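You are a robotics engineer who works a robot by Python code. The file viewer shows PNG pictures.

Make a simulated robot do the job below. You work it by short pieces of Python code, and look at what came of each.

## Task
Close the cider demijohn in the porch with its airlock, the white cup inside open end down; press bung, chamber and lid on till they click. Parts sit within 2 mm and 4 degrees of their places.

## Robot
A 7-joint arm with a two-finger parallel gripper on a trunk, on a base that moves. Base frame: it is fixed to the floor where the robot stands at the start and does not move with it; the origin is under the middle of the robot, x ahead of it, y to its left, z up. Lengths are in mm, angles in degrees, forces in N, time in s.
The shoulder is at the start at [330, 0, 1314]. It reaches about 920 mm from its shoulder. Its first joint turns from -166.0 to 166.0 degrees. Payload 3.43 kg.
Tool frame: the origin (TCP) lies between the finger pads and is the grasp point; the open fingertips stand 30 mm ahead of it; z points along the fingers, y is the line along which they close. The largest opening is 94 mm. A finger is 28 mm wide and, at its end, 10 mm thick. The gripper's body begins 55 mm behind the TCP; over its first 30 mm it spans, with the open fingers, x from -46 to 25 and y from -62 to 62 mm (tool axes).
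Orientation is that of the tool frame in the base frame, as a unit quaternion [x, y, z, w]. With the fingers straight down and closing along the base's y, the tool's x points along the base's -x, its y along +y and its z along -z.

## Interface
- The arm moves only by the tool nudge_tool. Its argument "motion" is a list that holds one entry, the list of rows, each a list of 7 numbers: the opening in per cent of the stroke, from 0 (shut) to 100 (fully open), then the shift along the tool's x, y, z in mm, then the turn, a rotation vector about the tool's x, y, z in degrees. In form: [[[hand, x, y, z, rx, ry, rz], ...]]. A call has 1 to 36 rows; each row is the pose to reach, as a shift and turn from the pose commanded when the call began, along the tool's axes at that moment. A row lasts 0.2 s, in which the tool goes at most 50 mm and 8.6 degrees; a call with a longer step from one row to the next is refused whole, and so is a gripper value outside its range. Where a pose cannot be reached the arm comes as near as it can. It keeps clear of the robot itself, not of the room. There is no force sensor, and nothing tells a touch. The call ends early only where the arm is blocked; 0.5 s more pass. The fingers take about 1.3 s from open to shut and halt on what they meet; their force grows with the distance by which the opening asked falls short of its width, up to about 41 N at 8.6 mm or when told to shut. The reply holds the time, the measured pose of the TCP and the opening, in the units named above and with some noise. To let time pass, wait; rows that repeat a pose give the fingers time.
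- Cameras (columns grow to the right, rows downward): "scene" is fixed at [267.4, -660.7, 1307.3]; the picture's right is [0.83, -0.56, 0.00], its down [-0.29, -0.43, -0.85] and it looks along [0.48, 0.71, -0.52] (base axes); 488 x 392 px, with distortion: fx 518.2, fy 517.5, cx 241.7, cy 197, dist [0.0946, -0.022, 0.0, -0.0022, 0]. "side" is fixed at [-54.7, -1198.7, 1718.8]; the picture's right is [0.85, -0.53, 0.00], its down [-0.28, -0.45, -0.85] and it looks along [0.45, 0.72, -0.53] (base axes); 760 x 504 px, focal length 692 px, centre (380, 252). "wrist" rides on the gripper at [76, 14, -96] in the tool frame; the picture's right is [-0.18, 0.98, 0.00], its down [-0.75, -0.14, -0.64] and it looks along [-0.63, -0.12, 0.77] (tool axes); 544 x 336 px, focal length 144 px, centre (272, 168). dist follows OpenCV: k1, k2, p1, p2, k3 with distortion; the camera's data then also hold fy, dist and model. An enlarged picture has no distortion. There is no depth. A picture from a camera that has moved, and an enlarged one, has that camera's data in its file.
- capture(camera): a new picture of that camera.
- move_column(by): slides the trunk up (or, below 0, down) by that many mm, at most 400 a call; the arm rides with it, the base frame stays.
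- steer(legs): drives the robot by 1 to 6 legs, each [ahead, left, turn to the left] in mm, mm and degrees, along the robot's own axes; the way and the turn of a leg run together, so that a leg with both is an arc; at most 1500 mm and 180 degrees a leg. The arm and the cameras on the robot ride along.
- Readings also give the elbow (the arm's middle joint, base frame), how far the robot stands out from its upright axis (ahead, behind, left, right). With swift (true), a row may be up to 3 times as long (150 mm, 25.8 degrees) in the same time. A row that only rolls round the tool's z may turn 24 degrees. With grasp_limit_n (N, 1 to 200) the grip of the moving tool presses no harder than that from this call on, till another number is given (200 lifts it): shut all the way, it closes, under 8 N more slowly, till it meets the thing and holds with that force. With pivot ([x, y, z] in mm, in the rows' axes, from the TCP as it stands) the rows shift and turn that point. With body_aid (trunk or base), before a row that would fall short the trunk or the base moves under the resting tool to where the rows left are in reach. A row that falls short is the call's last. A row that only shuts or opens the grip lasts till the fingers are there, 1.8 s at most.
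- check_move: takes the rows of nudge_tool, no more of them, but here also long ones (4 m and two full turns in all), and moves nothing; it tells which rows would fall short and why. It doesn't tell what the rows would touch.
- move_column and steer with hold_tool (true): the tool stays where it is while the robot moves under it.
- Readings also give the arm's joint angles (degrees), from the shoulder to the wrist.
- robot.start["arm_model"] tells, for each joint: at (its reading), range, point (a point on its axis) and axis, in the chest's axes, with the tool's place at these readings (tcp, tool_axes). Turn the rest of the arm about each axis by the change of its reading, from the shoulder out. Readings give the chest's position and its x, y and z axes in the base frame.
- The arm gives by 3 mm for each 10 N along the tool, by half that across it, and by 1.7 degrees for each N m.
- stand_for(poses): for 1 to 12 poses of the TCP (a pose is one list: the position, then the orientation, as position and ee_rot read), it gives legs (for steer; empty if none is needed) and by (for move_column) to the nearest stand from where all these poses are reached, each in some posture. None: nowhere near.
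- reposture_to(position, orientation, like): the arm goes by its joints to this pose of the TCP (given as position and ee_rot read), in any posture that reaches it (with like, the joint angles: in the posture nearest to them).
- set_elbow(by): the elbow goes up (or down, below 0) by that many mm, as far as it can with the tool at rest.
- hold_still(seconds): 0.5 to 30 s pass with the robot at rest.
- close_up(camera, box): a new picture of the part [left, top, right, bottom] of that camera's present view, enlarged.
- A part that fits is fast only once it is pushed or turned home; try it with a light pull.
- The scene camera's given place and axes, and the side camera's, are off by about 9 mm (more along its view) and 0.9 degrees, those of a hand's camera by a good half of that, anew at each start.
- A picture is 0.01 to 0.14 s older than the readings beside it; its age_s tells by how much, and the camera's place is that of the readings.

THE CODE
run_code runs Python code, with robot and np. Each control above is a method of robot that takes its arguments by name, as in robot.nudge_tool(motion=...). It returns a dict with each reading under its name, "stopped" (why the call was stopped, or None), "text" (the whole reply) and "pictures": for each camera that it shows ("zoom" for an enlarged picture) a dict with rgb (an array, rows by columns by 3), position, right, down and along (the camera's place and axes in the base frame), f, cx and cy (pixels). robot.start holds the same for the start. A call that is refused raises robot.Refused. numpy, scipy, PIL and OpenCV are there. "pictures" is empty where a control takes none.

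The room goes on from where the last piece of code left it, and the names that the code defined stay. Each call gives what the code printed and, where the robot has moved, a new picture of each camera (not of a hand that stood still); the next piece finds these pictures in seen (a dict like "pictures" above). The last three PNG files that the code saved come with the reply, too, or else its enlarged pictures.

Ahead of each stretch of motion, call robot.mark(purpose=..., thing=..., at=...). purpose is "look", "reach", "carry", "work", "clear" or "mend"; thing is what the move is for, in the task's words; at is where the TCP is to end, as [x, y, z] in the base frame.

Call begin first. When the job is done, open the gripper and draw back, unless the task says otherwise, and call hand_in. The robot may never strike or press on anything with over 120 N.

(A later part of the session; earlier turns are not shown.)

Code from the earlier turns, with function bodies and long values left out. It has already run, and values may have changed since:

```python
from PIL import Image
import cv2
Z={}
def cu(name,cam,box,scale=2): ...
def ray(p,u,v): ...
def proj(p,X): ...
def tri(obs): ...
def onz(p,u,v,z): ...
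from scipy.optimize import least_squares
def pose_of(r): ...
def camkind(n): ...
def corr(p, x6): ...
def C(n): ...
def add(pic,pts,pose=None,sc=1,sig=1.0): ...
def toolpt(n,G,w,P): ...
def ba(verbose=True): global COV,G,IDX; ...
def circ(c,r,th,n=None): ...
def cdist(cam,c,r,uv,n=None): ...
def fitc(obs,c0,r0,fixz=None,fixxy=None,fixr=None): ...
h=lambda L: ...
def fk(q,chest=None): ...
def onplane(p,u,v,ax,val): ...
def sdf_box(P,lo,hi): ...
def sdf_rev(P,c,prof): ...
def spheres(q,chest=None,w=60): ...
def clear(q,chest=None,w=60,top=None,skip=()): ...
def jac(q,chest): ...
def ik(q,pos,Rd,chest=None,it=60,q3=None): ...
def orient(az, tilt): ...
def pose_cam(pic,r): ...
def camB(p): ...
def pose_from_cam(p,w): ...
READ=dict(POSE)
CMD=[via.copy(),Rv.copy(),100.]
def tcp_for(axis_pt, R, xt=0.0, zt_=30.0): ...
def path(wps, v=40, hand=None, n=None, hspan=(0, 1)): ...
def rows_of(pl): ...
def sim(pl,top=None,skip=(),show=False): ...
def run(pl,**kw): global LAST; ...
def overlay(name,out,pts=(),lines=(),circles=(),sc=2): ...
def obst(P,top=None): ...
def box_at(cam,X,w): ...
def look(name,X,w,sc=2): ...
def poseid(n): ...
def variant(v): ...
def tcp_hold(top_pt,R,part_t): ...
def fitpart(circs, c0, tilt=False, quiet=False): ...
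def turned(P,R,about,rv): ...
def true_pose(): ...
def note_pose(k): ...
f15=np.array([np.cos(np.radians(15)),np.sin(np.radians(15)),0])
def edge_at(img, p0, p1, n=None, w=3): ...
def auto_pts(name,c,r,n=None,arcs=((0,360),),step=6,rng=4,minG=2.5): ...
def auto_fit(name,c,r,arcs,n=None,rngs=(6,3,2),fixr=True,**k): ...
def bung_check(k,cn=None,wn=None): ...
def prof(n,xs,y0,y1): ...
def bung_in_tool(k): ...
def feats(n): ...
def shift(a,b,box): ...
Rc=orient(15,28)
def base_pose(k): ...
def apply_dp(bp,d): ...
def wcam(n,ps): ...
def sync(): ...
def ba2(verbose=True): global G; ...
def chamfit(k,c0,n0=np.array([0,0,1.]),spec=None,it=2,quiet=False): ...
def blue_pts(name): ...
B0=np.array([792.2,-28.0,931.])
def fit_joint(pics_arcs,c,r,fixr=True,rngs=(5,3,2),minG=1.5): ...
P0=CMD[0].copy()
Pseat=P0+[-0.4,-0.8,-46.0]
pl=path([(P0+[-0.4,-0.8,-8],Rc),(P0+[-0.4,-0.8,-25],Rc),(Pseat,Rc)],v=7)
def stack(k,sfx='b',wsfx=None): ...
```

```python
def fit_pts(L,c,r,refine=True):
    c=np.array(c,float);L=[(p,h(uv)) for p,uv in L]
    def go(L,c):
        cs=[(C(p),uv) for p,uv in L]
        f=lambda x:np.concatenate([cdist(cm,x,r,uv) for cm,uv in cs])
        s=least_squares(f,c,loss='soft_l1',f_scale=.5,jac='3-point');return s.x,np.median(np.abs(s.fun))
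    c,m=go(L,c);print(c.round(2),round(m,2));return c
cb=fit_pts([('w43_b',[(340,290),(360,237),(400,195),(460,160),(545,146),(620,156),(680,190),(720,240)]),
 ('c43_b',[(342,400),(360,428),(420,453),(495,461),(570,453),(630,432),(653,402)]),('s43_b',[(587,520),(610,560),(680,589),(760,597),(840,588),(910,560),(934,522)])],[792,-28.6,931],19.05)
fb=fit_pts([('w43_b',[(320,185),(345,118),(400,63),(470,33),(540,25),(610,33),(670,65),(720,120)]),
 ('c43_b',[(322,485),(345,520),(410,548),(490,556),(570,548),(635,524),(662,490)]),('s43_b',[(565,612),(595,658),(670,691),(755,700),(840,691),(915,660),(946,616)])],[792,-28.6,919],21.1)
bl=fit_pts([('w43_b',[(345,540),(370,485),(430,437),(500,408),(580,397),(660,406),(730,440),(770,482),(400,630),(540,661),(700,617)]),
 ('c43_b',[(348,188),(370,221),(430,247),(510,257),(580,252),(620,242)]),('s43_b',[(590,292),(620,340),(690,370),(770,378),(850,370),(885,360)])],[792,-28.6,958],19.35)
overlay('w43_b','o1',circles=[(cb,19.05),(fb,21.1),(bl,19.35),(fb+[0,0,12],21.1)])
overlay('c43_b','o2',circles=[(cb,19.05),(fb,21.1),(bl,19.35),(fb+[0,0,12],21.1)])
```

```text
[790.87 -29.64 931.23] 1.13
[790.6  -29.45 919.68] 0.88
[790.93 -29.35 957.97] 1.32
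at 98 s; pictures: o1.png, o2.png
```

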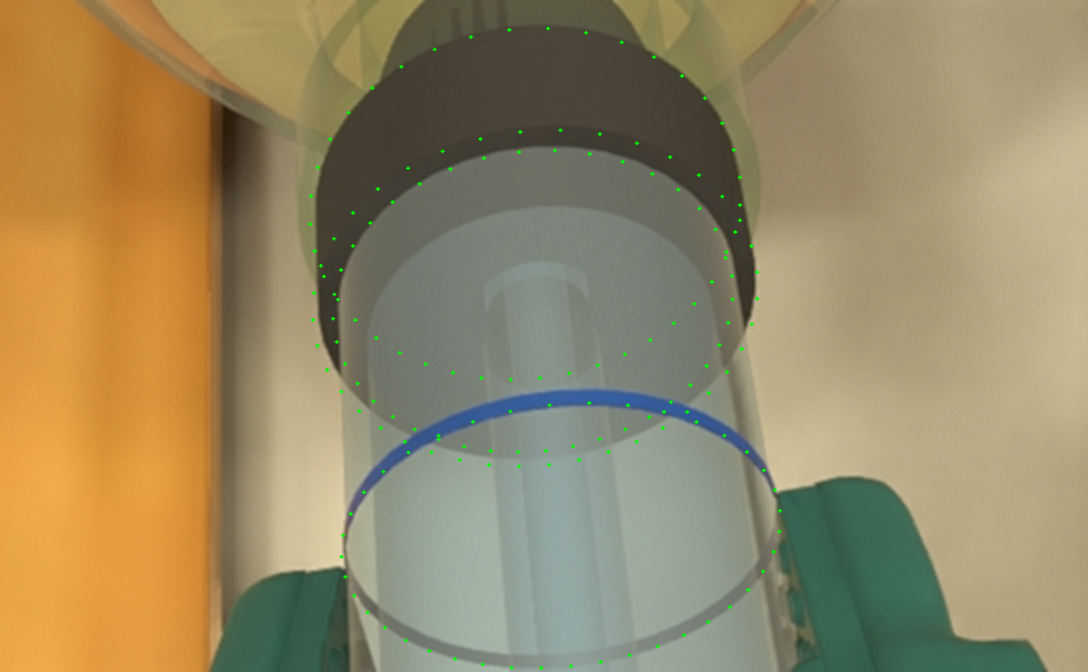

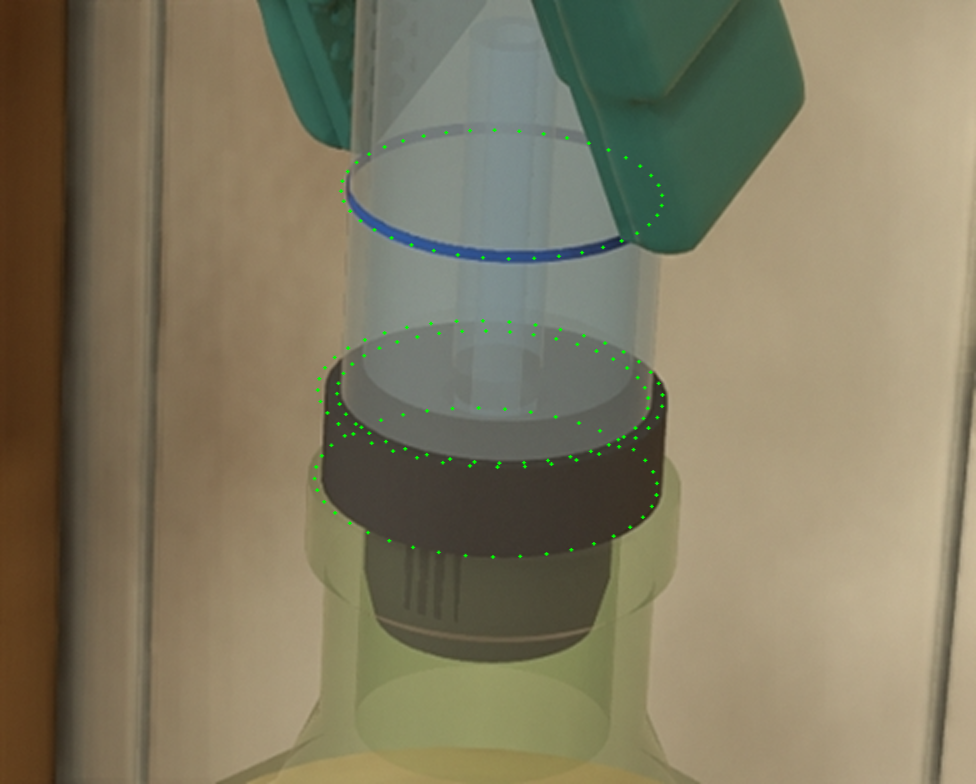

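```python
pd2=np.array([0,0,-1.])+0.2*f15
Pseat=CMD[0].copy()
pl=[(Pseat+pd2*s,Rc,0.) for s in (1.5,3.5,5.5,7.5,9,10,10)]
robot.mark(purpose='work',thing='chamber',at=(Pseat).round(1).tolist())
run(pl);note_pose(44)
def same(new,old):
    # the same box as an earlier enlarged picture
    cu(new,camkind(new),BOX[old],2)
BOX={'c':box_at('scene',B0,70),'s':box_at('side',B0,70),'w':box_at('wrist',B0,110)}
print(BOX)
cu('c44_b','scene',BOX['c']);cu('w44_b','wrist',BOX['w']);sync()
```

```text
stopped None | pos [786.2 -31.7 991.2] err [-2.2 -1.6 10.6] rot err [ 0.   -0.16  0.28] w 36.6 q [36.2, 5.0, -39.4, 120.5, 8.4, -96.5, -8.2] chest [328.5, 0.2, 1388.6]
["joints allow a turn about the tool's z of: [180.0, -160.0]"]
true [785.54 -29.83 989.83] true-cmd [-2.83  0.32  9.24] rot [-0.03 -0.11  0.16]
{'c': [251, 115, 321, 172], 's': [388, 193, 458, 239], 'w': [216, 79, 326, 147]}
c44_b (392, 488, 3) 3566.1 -60.6 563.7
w44_b (336, 544, 3) 712.3 276.9 439.8
at 100 s; pictures: scene, wrist, side, c44_b.png, w44_b.png
```

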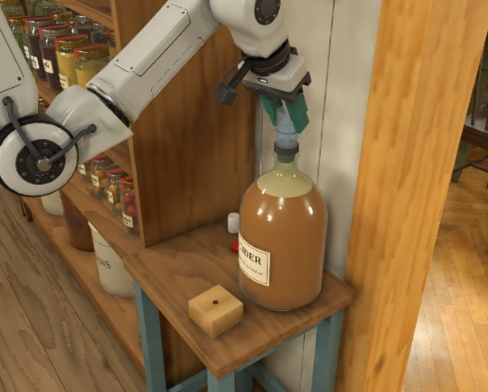

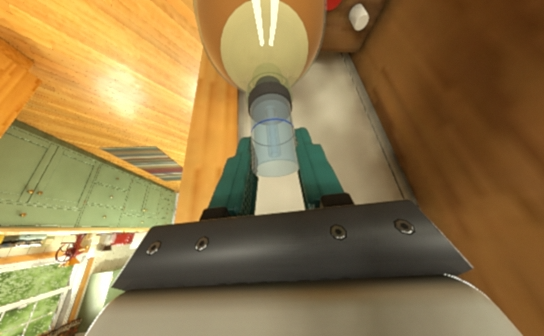

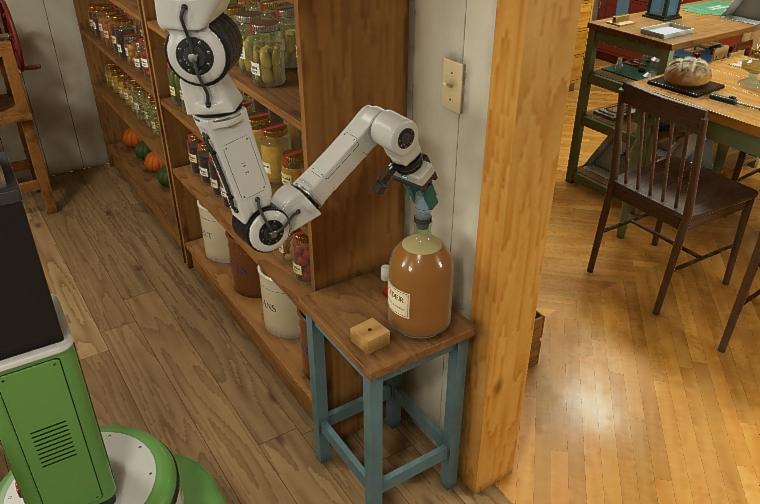

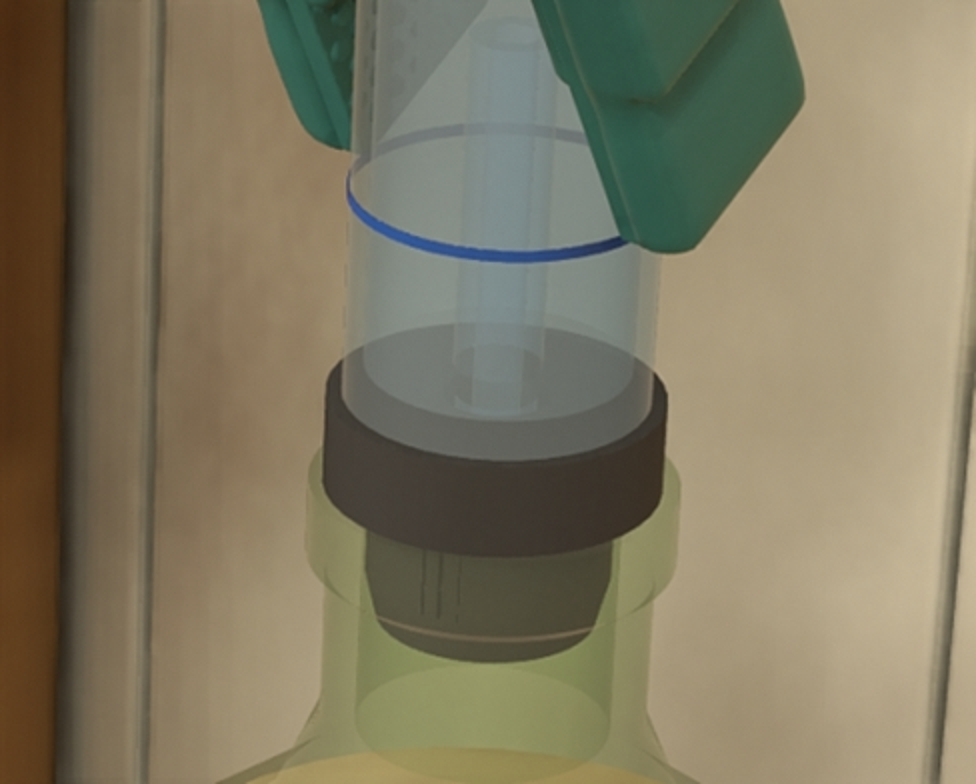

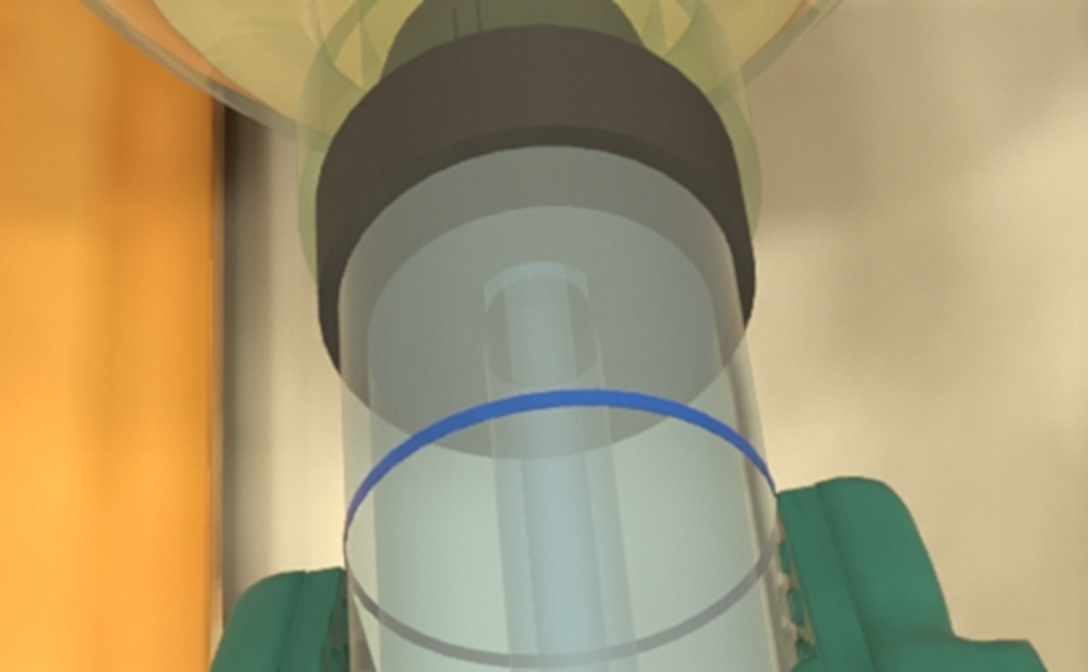

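```python
pl=[(Pseat+pd2*s,Rc,0.) for s in (7,4,1.5,0)]+[(Pseat+[0,0,z],Rc,0.) for z in (1.3,2.5)]
robot.mark(purpose='work',thing='chamber',at=(Pseat+[0,0,2.5]).round(1).tolist())
run(pl);note_pose(45)
cu('c45_b','scene',BOX['c']);cu('w45_b','wrist',BOX['w']);sync()
def vals(k):
    im=Z[f'c{k}_b']['rgb']
    print(k,'plug bottom',edge_at(im,(488,645),(488,675))[1].round(2),'flange bottom',edge_at(im,(490,545),(490,568))[1].round(2),'cham bottom',edge_at(im,(495,440),(495,480))[1].round(2),
      'blue',np.round(2*np.mean([p[1] for p in blue_pts(f'c{k}_b') if 240<p[0]<270]),2),'finger',edge_at(im,(675,238),(675,265))[1].round(2) if k<46 else '','flange left',edge_at(im,(312,430),(335,430))[0].round(2),'rim right',edge_at(im,(668,520),(695,520))[0].round(2))
for k in (43,44,45): vals(k)
```

```text
stopped None | pos [787.5 -31.9 995. ] err [ 1.1 -1.2  1.9] rot err [0.15 0.   0.08] w 36.6 q [36.0, 5.2, -39.3, 120.9, 8.7, -97.1, -8.0] chest [330.2, -0.5, 1387.3]
["joints allow a turn about the tool's z of: [180.0, -160.0]"]
true [786.9  -31.18 993.73] true-cmd [ 0.46 -0.52  0.65] rot [0.09 0.06 0.12]
c45_b (392, 488, 3) 3566.1 -60.6 563.7
w45_b (336, 544, 3) 712.3 276.9 439.8
43 plug bottom 663.18 flange bottom 557.2 cham bottom 460.59 blue 256.52 finger 254.23 flange left 323.31 rim right 679.36
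44 plug bottom 663.39 flange bottom 557.22 cham bottom 460.59 blue 256.33 finger 253.8 flange left 324.19 rim right 679.31
45 plug bottom 647.04 flange bottom 550.6 cham bottom 442.98 blue 238.48 finger 239.46 flange left 325.92 rim right 679.4
at 102 s; pictures: scene, wrist, side, c45_b.png, w45_b.png
```

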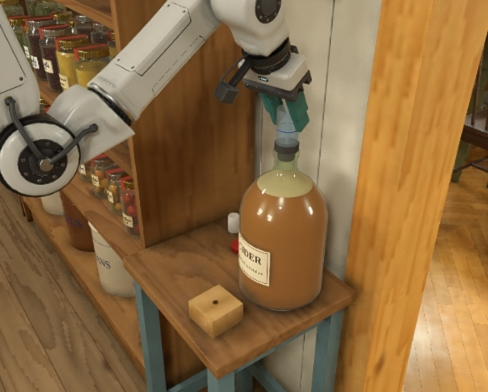

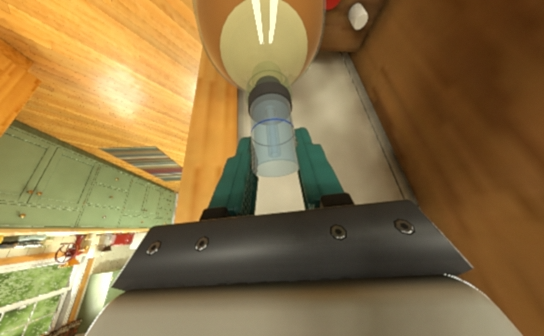

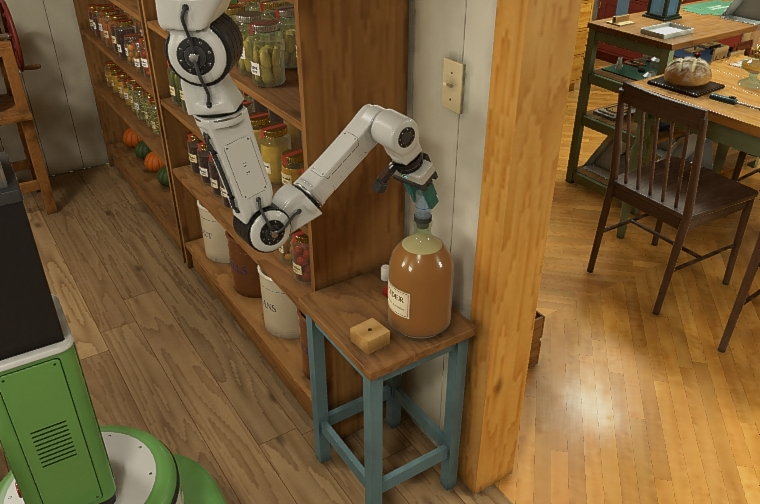

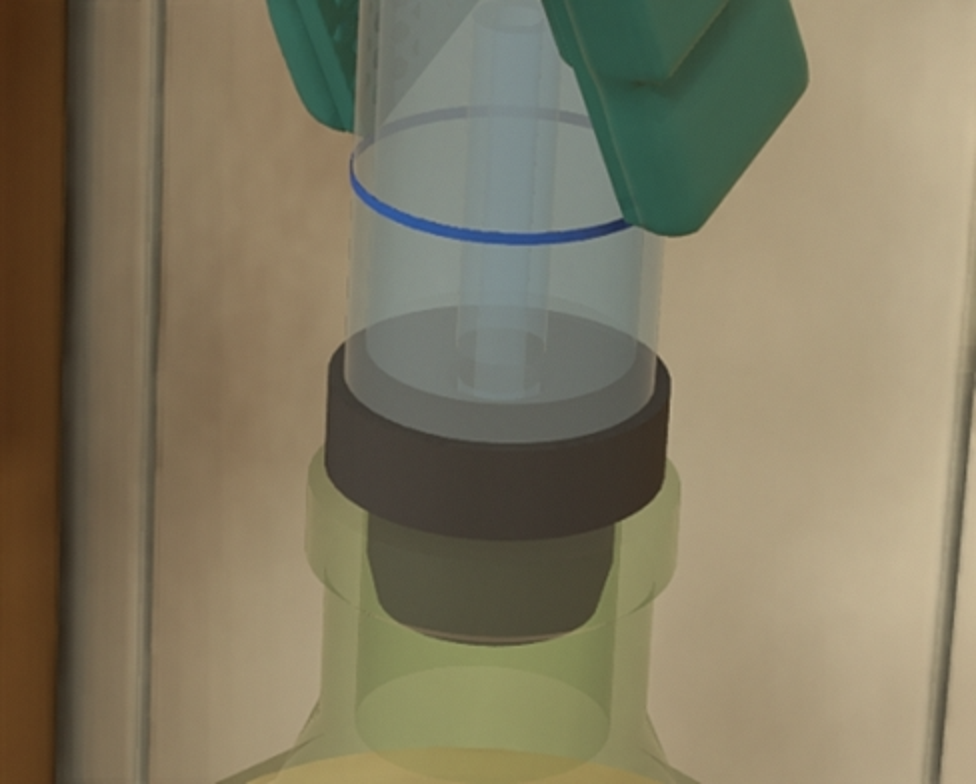

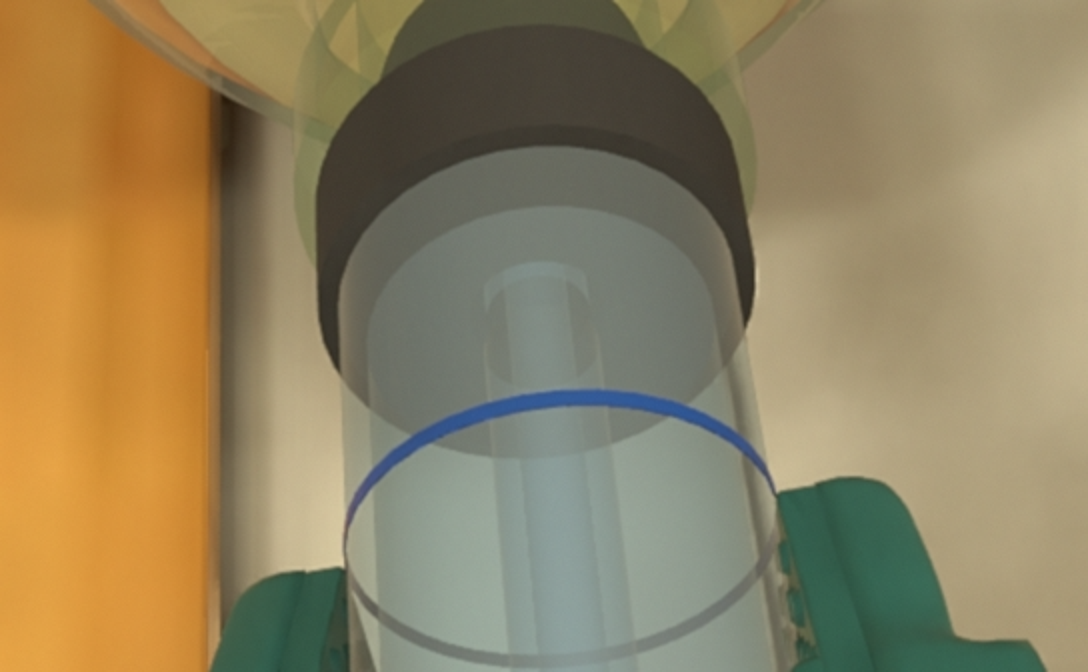

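```python
def rel(name,cz=931.,c0=(791.5,-29)):
    out=[]
    for r,arcs,g in ((21.1,[(60,120),(240,300),(150,210)] ,1.0),(19.05,[(-85,85)],1.0)):
        out.append(auto_fit(name,[c0[0],c0[1],cz],r,arcs,minG=g,rngs=(6,4,3,2),fixr=False))
    return out
look('w45_c',B0+[0,0,0],90);look('c45_c',B0+[0,0,-8],50);look('s45_c',B0+[0,0,-8],60);sync()
```

```text
w45_c (336, 544, 3) 864.9 272.0 522.0
c45_c (392, 488, 3) 5065.5 -188.7 674.7
s45_c (504, 760, 3) 8723.8 -161.8 667.8
at 102 s; pictures: w45_c.png, c45_c.png, s45_c.png
```

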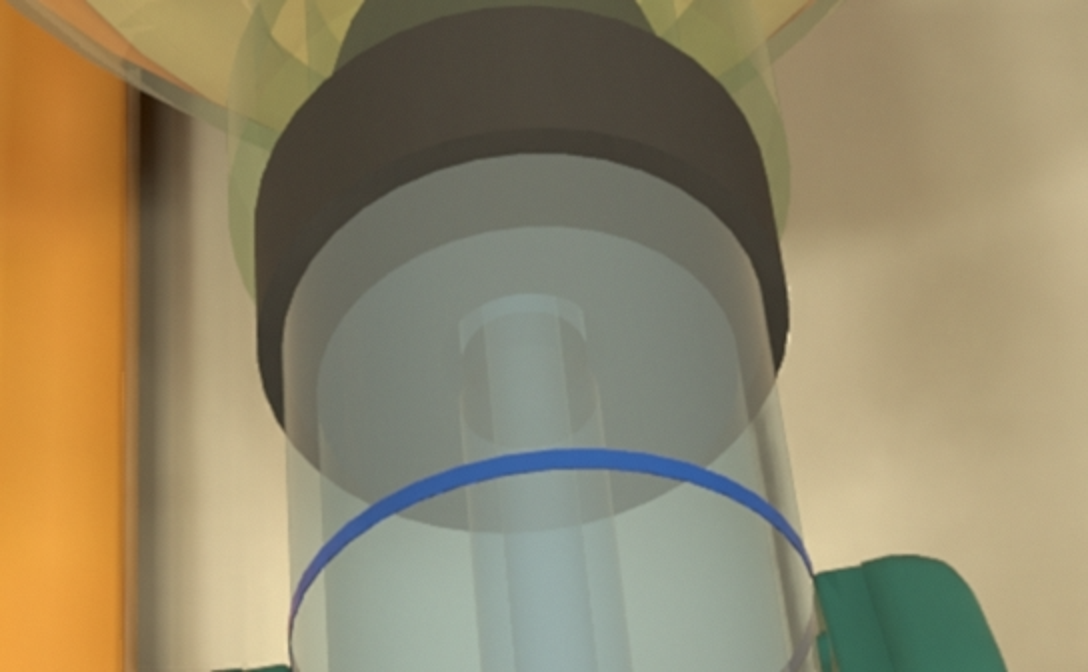

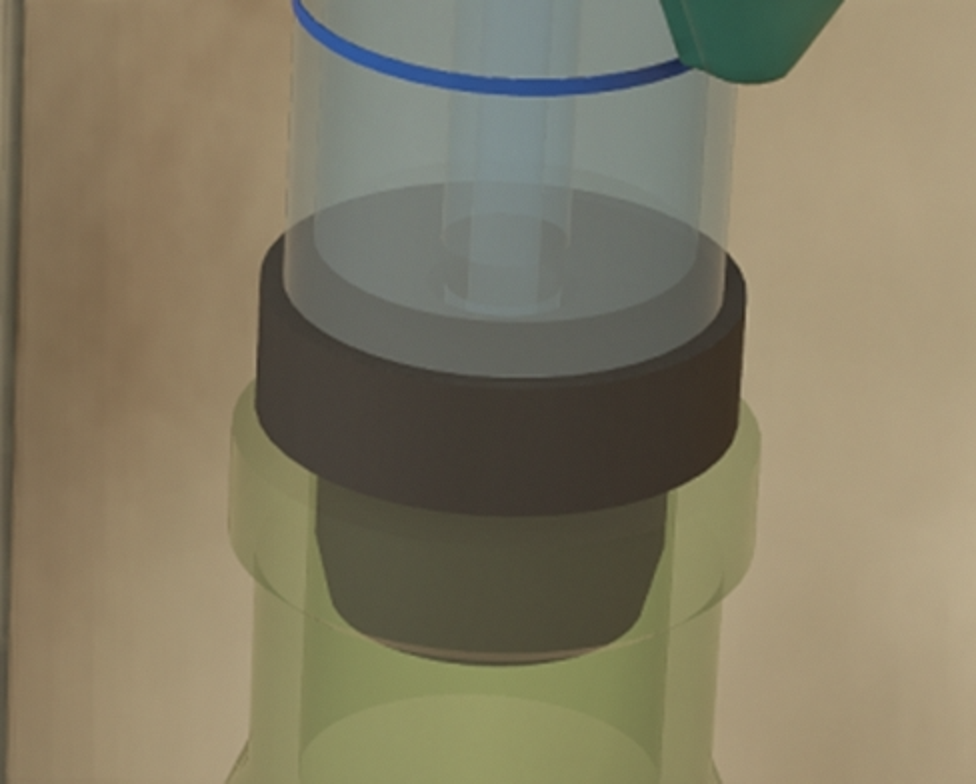

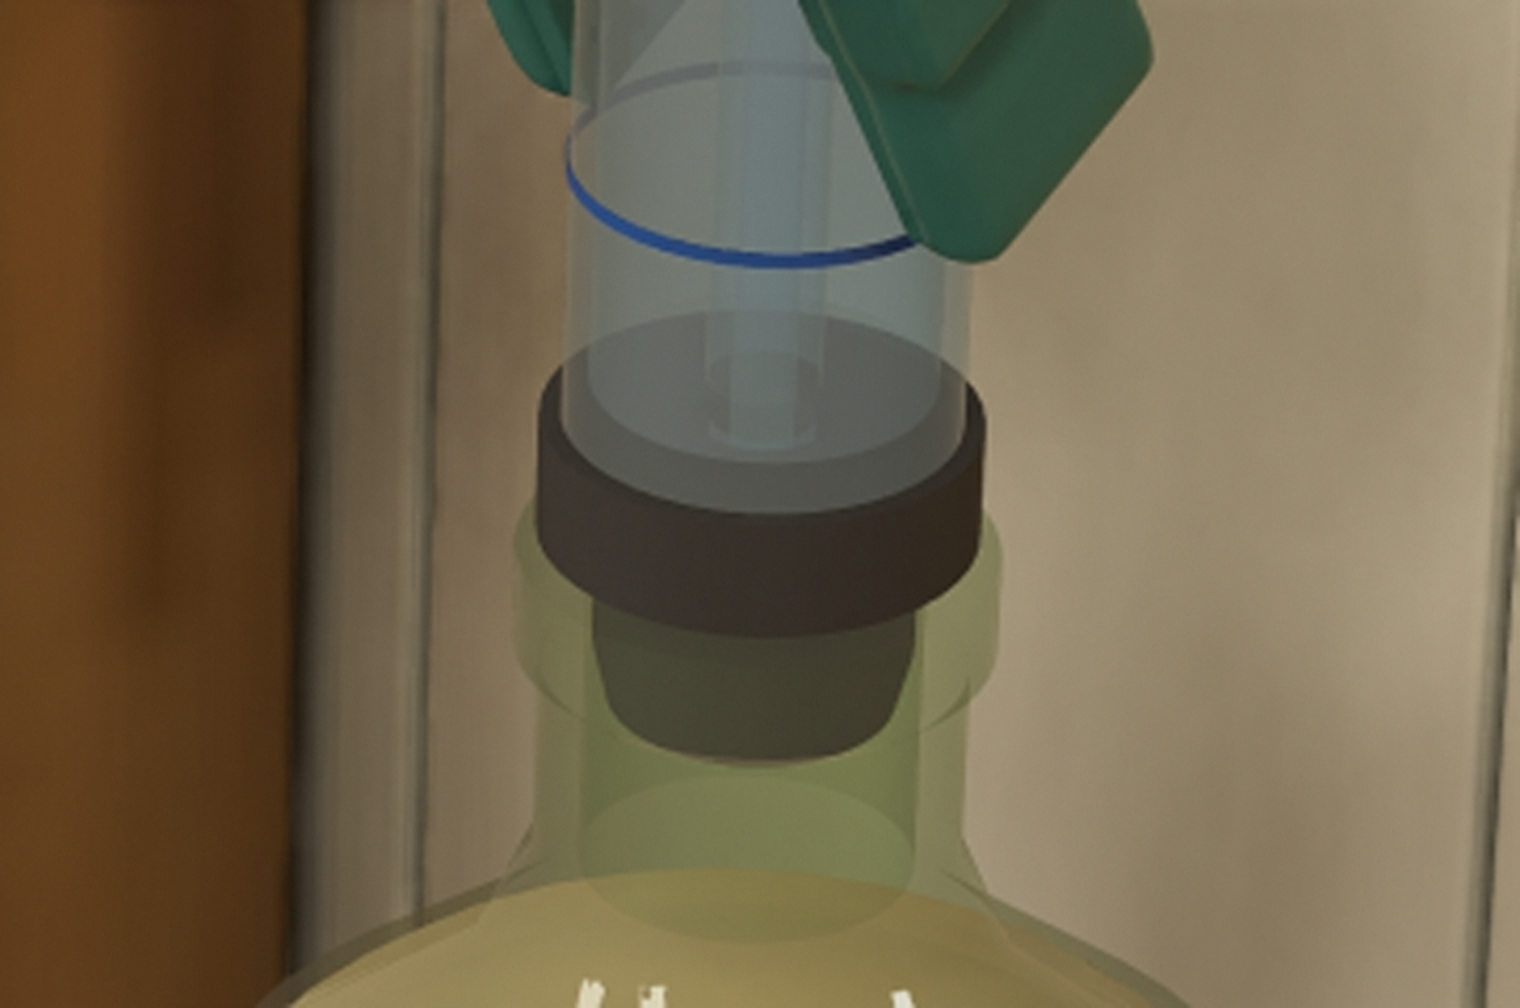

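```python
def enh(name,out,lo=30,hi=130,sc=2):
    im=Z[name]['rgb'].astype(float);im=np.clip((im-lo)/(hi-lo),0,1)*255
    Image.fromarray(im.astype(np.uint8)).resize((im.shape[1]*sc,im.shape[0]*sc),Image.BICUBIC).save(out+'.png')
for nm,zz in (('w43_b',931),('w44_b',931),('w45_b',933.4),('w45_c',933.4)):
    cam=C(nm)
    # start from the near edge of the chamber's floor
    k=1 if nm!='w45_c' else 0
    uv=h([(340,290),(360,237),(400,195),(460,160),(545,146),(620,156),(680,190),(720,240)]) if k else h([(283,340),(310,262),(380,195),(460,161),(530,153),(620,165),(700,210),(750,270)])
    s=least_squares(lambda x:cdist(cam,np.r_[x[:2],zz],x[2],uv),[792,-29,19.],jac='3-point');cc=np.r_[s.x[:2],zz]
    a=auto_fit(nm,cc,s.x[2],[(-88,80)],minG=1.5,rngs=(3,2,2),fixr=False)
    b=auto_fit(nm,a[0],a[1]*21.1/19.05,[(85,115),(245,275),(135,160),(200,225),(-40,40)],minG=.6,rngs=(3,2,2),fixr=False)
    print(nm,'cham',a[0].round(2),round(a[1],2),a[2],round(a[3],2),'flange',b[0].round(2),round(b[1],2),b[2],round(b[3],2),'d',(a[0]-b[0]).round(2))
overlay('w45_c','o1',circles=[(a[0],a[1]),(b[0],b[1])])
for nm,zz,uv in (('c45_c',933.4,[(283,283),(310,332),(400,367),(510,378),(610,368),(690,338),(726,290)]),('s45_c',933.4,[(561,425),(590,470),(670,503),(765,514),(860,502),(935,470),(965,428)])):
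    cam=C(nm);uv=h(uv)
    s=least_squares(lambda x:cdist(cam,np.r_[x[:2],zz],x[2],uv),[792,-29,19.],jac='3-point');cc=np.r_[s.x[:2],zz]
    a=auto_fit(nm,cc,s.x[2],[(-88,88)],minG=1.5,rngs=(3,2,2),fixr=False)
    b=auto_fit(nm,a[0],a[1]*21.1/19.05,[(85,112),(248,275),(135,225)],minG=.6,rngs=(3,2,2),fixr=False)
    print(nm,'cham',a[0].round(2),round(a[1],2),a[2],round(a[3],2),'flange',b[0].round(2),round(b[1],2),b[2],round(b[3],2),'d',(a[0]-b[0]).round(2))
enh('w42_b','e1',0,110);enh('w45_c','e2',60,150)
```

```text
w43_b cham [790.53 -29.27 931.  ] 18.9 29 0.04 flange [790.45 -29.24 931.  ] 20.83 34 0.18 d [ 0.08 -0.03  0.  ]
w44_b cham [790.62 -29.26 931.  ] 18.9 29 0.03 flange [790.53 -29.25 931.  ] 20.81 34 0.18 d [ 0.08 -0.02  0.  ]
w45_b cham [793.31 -29.68 933.4 ] 19.18 29 0.05 flange [793.16 -29.64 933.4 ] 21.08 34 0.18 d [ 0.14 -0.03  0.  ]
w45_c cham [793.32 -29.68 933.4 ] 19.18 29 0.06 flange [793.18 -29.65 933.4 ] 21.09 34 0.22 d [ 0.14 -0.03  0.  ]
c45_c cham [792.   -29.33 933.4 ] 18.95 30 0.07 flange [792.06 -29.13 933.4 ] 20.91 26 0.13 d [-0.06 -0.2   0.  ]
s45_c cham [792.08 -29.44 933.4 ] 18.97 30 0.15 flange [792.09 -29.3  933.4 ] 20.95 26 0.19 d [-0.01 -0.13  0.  ]
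at 102 s; pictures: o1.png, e1.png, e2.png
```

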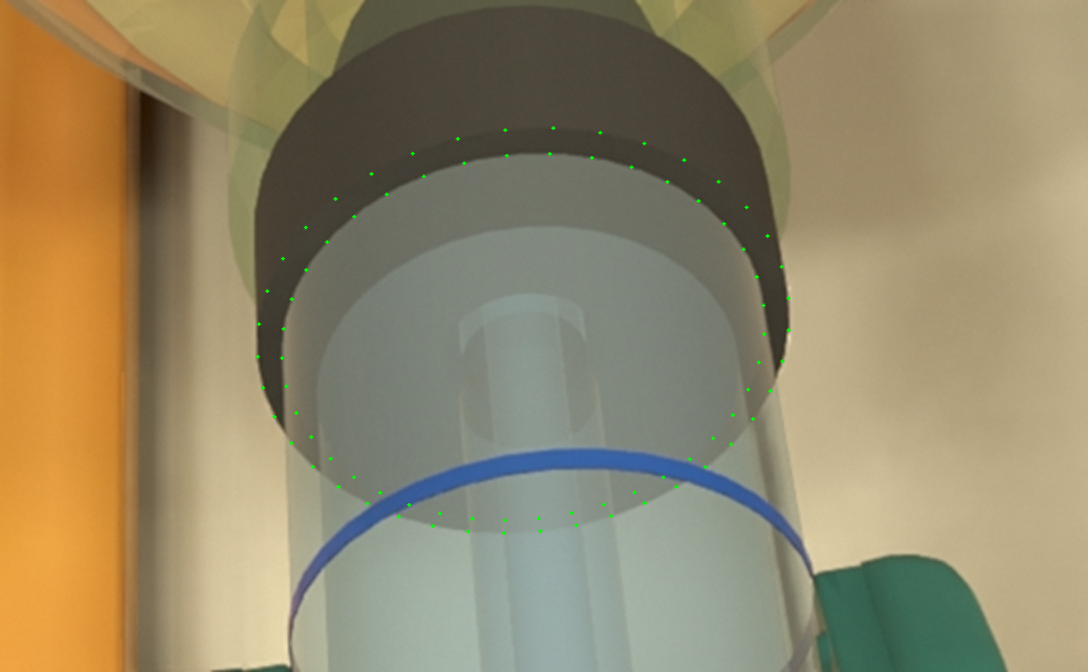

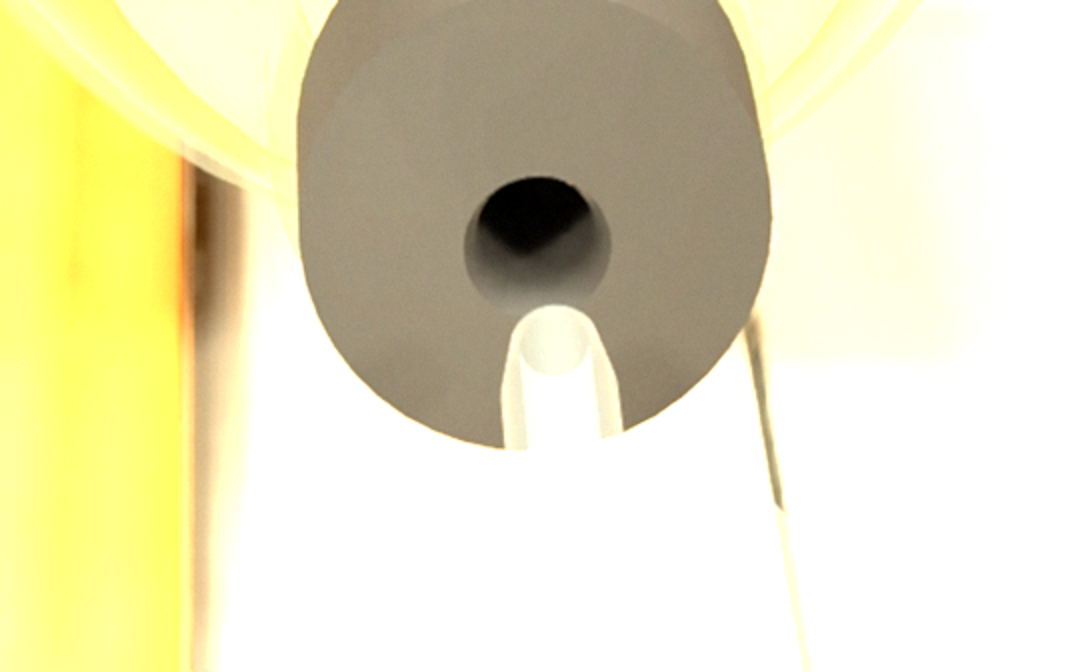

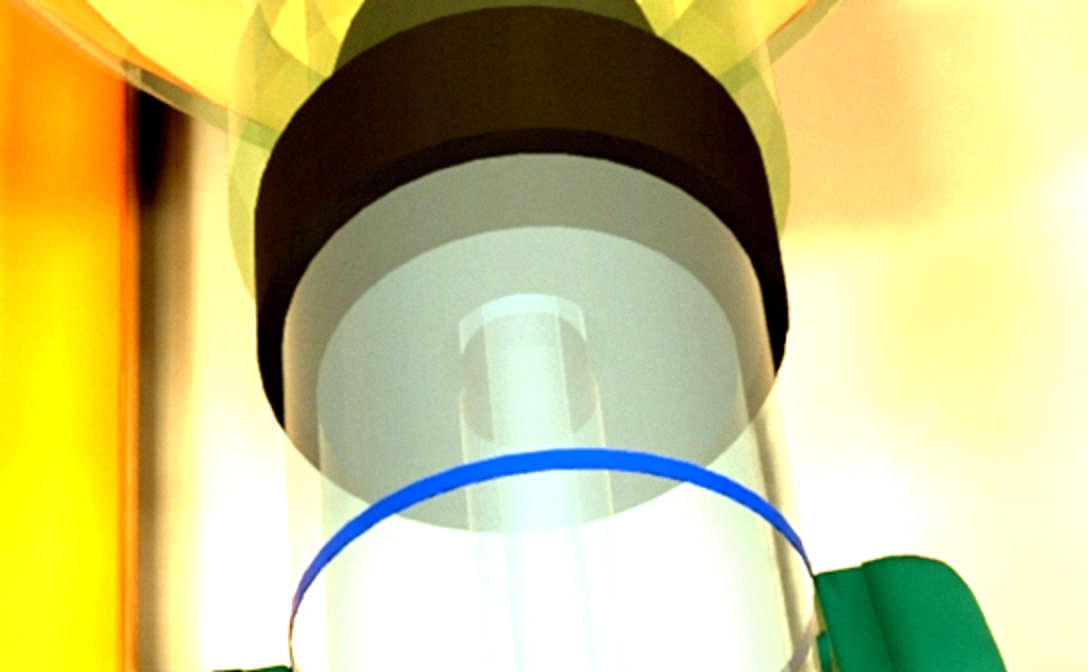

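```python
import glob
for k in sorted(READ):
    t,R,w=READ[k];z=R[:,2];print(k,t.round(1),'tilt',round(float(np.degrees(np.arccos(-z[2]))),1),'w',w,[n for n in Z if n[1:].split('_')[0]==str(k)])
print([n for n in Z if not n[1:].split('_')[0].isdigit()])
```

```text
0 [ 736.9 -336.7  983.6] tilt 0.0 w 94.1 []
1 [608.6  85.5 905.1] tilt 20.1 w 94.1 ['w1_parts', 'w1_lab', 'w1_neck', 'c1_grip', 's1_grip', 'w1_full', 'c1_arm']
2 [715.4 158.1 712. ] tilt 19.9 w 66.5 ['w2_bung', 'c2_grip', 'w2_parts']
3 [722.4 172.3 669.5] tilt 20.0 w 38.0 ['w3_bung', 'c3_grip', 's3_grip', 'w3_lid', 'w3_cup']
4 [783.4 -29.1 982.5] tilt 20.3 w 38.0 ['w4_b', 'c4_b', 's4_b', 'c4_g']
5 [789.4 -31.8 952.9] tilt 19.4 w 38.3 ['w5_b', 'c5_b', 's5_b']
6 [789.4 -31.8 952.9] tilt 19.4 w 38.3 ['w6_b', 'c6_b']
7 [790.8 -31.5 958.4] tilt 19.3 w 47.0 ['w7_b', 'c7_b', 's7_b']
8 [789.7 -29.1 955.4] tilt 19.3 w 37.9 ['w8_b', 'c8_b']
9 [789.6 -31.3 957.1] tilt 19.3 w 37.9 ['c9_b', 'w9_b', 's9_b']
10 [787.3 -30.  955.4] tilt 19.4 w 37.9 ['c10_b', 'w10_b']
11 [787.4 -30.2 955. ] tilt 19.4 w 37.9 ['c11_b', 'w11_b']
12 [786.9 -30.3 957.3] tilt 19.3 w 37.9 ['c12_b']
13 [787.1 -30.2 957.2] tilt 19.3 w 45.9 ['c13_b', 'w13_b']
14 [795.9 -28.1 964.2] tilt 19.4 w 13.8 ['c14_b', 'w14_b']
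15 [790.  -29.6 959. ] tilt 19.0 w 38.5 ['c15_a', 'c15_b', 'w15_b']
16 [787.9 -29.7 981.9] tilt 19.4 w 37.8 ['c16_b', 'w16_b']
17 [789.  -29.8 955.4] tilt 19.4 w 38.0 ['c17_b', 'w17_b']
18 [788.  -28.7 957.8] tilt 19.3 w 38.6 ['c18_b', 'w18_b']
19 [788.6 -28.4 957.2] tilt 19.3 w 45.5 ['c19_b', 'w19_b']
20 [787.8 -29.3 981.6] tilt 19.3 w 37.8 ['c20_b', 'w20_b']
21 [789.  -29.1 955.6] tilt 19.2 w 37.8 ['c21_b', 'w21_b']
22 [789.1 -30.6 956.4] tilt 19.4 w 45.7 ['c22_b', 'w22_b']
23 [789.3 -30.5 956.6] tilt 19.5 w 38.4 ['c23_b', 'w23_b']
24 [788.8 -32.  956. ] tilt 19.5 w 46.1 ['c24_b', 'w24_b', 'c24_z', 'c24_c']
25 [788.5 -29.9 955.8] tilt 19.5 w 46.1 ['c25_b', 'w25_b']
26 [788.4 -29.5 956.3] tilt 19.5 w 38.2 ['c26_b', 'w26_b']
27 [788.  -29.2 953.6] tilt 20.1 w 37.8 ['c27_b', 'w27_b']
28 [788.2 -31.8 956.7] tilt 19.5 w 49.8 ['c28_b', 'w28_b']
29 [788.3 -31.7 956.4] tilt 19.5 w 49.8 ['c29_b', 'w29_b']
30 [794.2 -29.2 964.5] tilt 19.6 w 0.0 ['c30_b', 'w30_b']
31 [789.  -32.6 955.1] tilt 19.5 w 54.2 ['c31_b', 'w31_b']
32 [789.1 -32.3 955.5] tilt 19.4 w 42.8 ['c32_b', 'w32_b']
33 [788.8 -31.6 956.2] tilt 19.4 w 39.0 ['c33_b', 'w33_b']
34 [788.8 -31.6 956.2] tilt 19.6 w 37.9 ['c34_b', 'w34_b']
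35 [788.9 -31.6 956.2] tilt 19.6 w 37.9 ['c35_b', 'w35_b']
36 [789.5 -32.2 959. ] tilt 19.6 w 38.4 ['c36_b', 'w36_b']
37 [788.5 -30.  957.2] tilt 19.5 w 37.8 ['c37_b', 'w37_b']
38 [788.6 -31.2 953.6] tilt 19.6 w 58.0 ['c38_b', 'w38_b']
39 [610.1 -43.  764.4] tilt 27.6 w 61.9 ['w39_b', 'c39_b', 'c39_n']
40 [633.9 -36.4 719.1] tilt 28.1 w 36.6 ['w40_b', 'c40_b']
41 [634.3 -36.6 772.1] tilt 28.1 w 36.6 ['w41_b', 'c41_b', 'c41_c', 's41_c', 'w41_c', 'w41_d']
42 [ 787.6  -30.6 1036.9] tilt 28.0 w 36.6 ['c42_b', 'w42_b', 's42_b', 'w42_c']
43 [786.1 -31.8 991.2] tilt 28.2 w 36.6 ['c43_b', 'w43_b', 's43_b']
44 [786.2 -31.7 991.2] tilt 28.2 w 36.6 ['c44_b', 'w44_b']
45 [787.5 -31.9 995. ] tilt 28.0 w 36.6 ['c45_b', 'w45_b', 'w45_c', 'c45_c', 's45_c']
['s_parts', 's_ch', 's_neck', 'w_a', 'w_b', 'w_c', 'c_parts', 'c_ch', 'c_neck', 'c_tab', 's_tab', 'c_grip0', 's_grip0', 'w_grip0', 'c_scr0', 's_scr0', 'c_fin0', 'c_bung', 'c_cup', 'c_cham', 's_room', 's_lid', 's_wrist', 'c_wrist', 's_floor', 's_sw']
at 102 s; pictures: none, as the robot has not moved
```

```python
ks=[k for k in range(5,39) if f'c{k}_b' in Z]
tiles=[]
for k in ks:
    n=f'c{k}_b';cam=C(n);u,v=proj(cam,np.array([792.6,-28.3,921.]));s=cam['f']/3566.
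    im=Image.fromarray(Z[n]['rgb']).crop((u-115*s,v-115*s,u+115*s,v+115*s)).resize((250,250),Image.BICUBIC)
    a=np.array(im).copy();a=np.clip((a/255.)**.7*270,0,255).astype(np.uint8);cv2.putText(a,str(k),(4,240),0,.8,(255,255,0),2);tiles.append(a)
while len(tiles)%6: tiles.append(np.zeros_like(tiles[0]))
rows=[np.hstack(tiles[i:i+6]) for i in range(0,len(tiles),6)]
Image.fromarray(np.vstack(rows[:3])).save('sheet1.png');Image.fromarray(np.vstack(rows[3:])).save('sheet2.png')
```

```text
at 102 s; pictures: sheet1.png, sheet2.png
```

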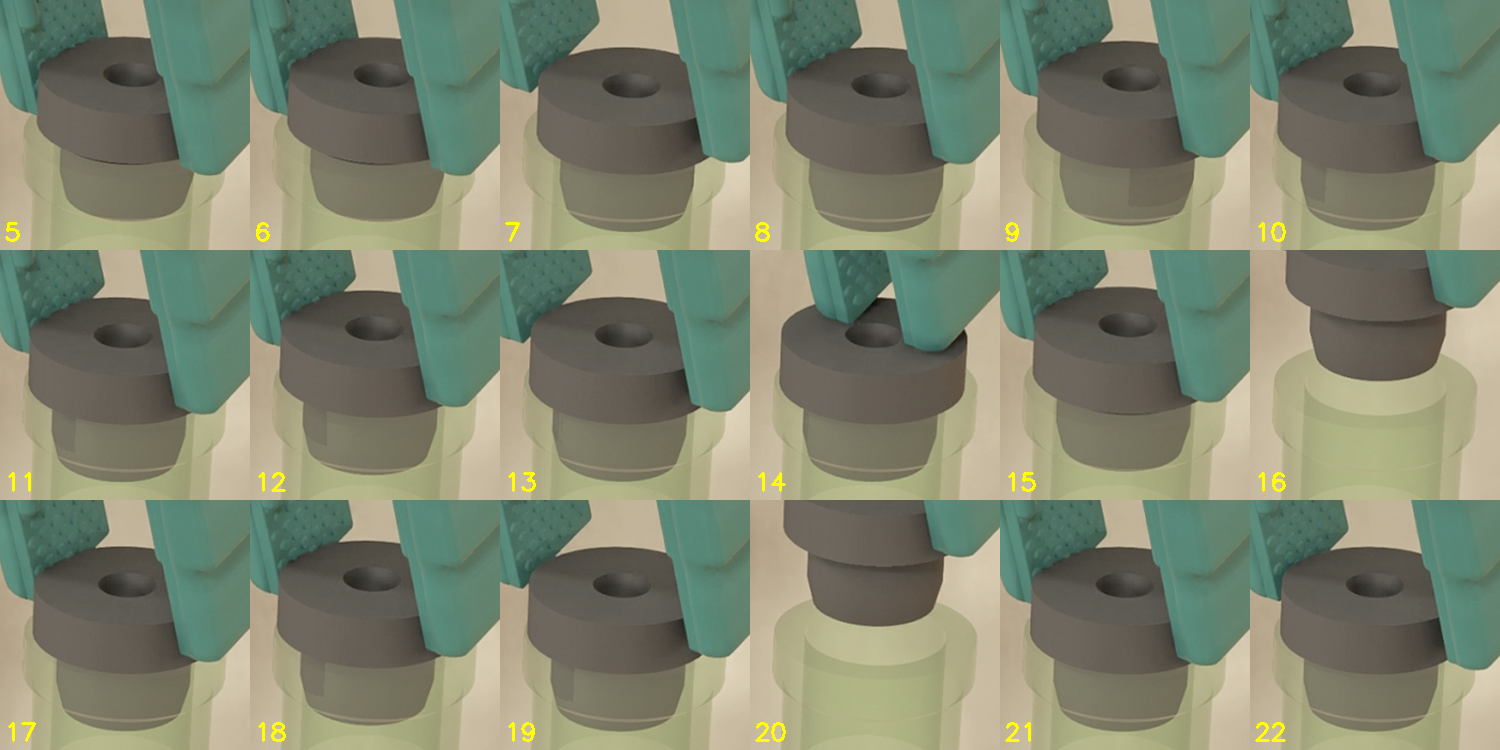

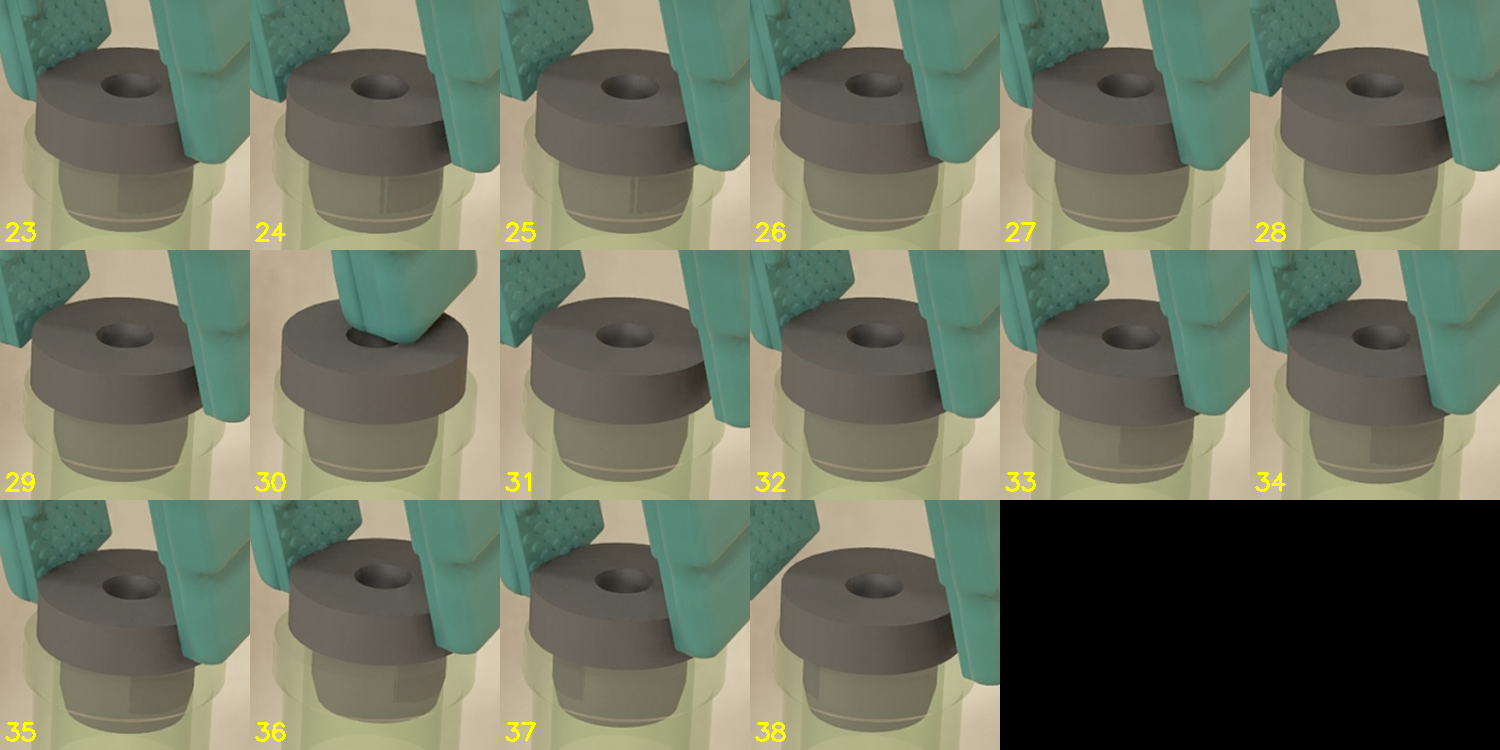

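```python
def crop(n,X,wmm,px=500,lo=0,hi=110,g=1.):
    cam=C(n);u,v=proj(cam,np.array(X,float));s=cam['f']/((np.array(X)-cam['position'])@cam['along'])*wmm/2
    im=Image.fromarray(Z[n]['rgb']).resize((px,px),Image.BICUBIC,box=(max(0,u-s),max(0,v-s),min(Z[n]['rgb'].shape[1],u+s),min(Z[n]['rgb'].shape[0],v+s)))
    a=np.clip((np.array(im).astype(float)-lo)/(hi-lo),0,1)**g*255;a=a.astype(np.uint8).copy();cv2.putText(a,n,(4,px-10),0,.7,(255,255,0),2);return a
T=[crop(n,[792.3,-28.3,931],20,400) for n in ['w7_b','w22_b','w38_b','w42_b','c42_b','s42_b']]
Image.fromarray(np.vstack([np.hstack(T[:3]),np.hstack(T[3:])])).save('e1.png')
T=[crop(n,[792.5,-28.3,915],64,700,20,220) for n in ['c16_b','c20_b']]
Image.fromarray(np.hstack(T)).save('e2.png')
T=[crop(n,[792.5,-28.3,915],64,700,20,220) for n in ['c31_b','c42_b']]
Image.fromarray(np.hstack(T)).save('e3.png')
```

```text
at 102 s; pictures: e1.png, e2.png, e3.png
```

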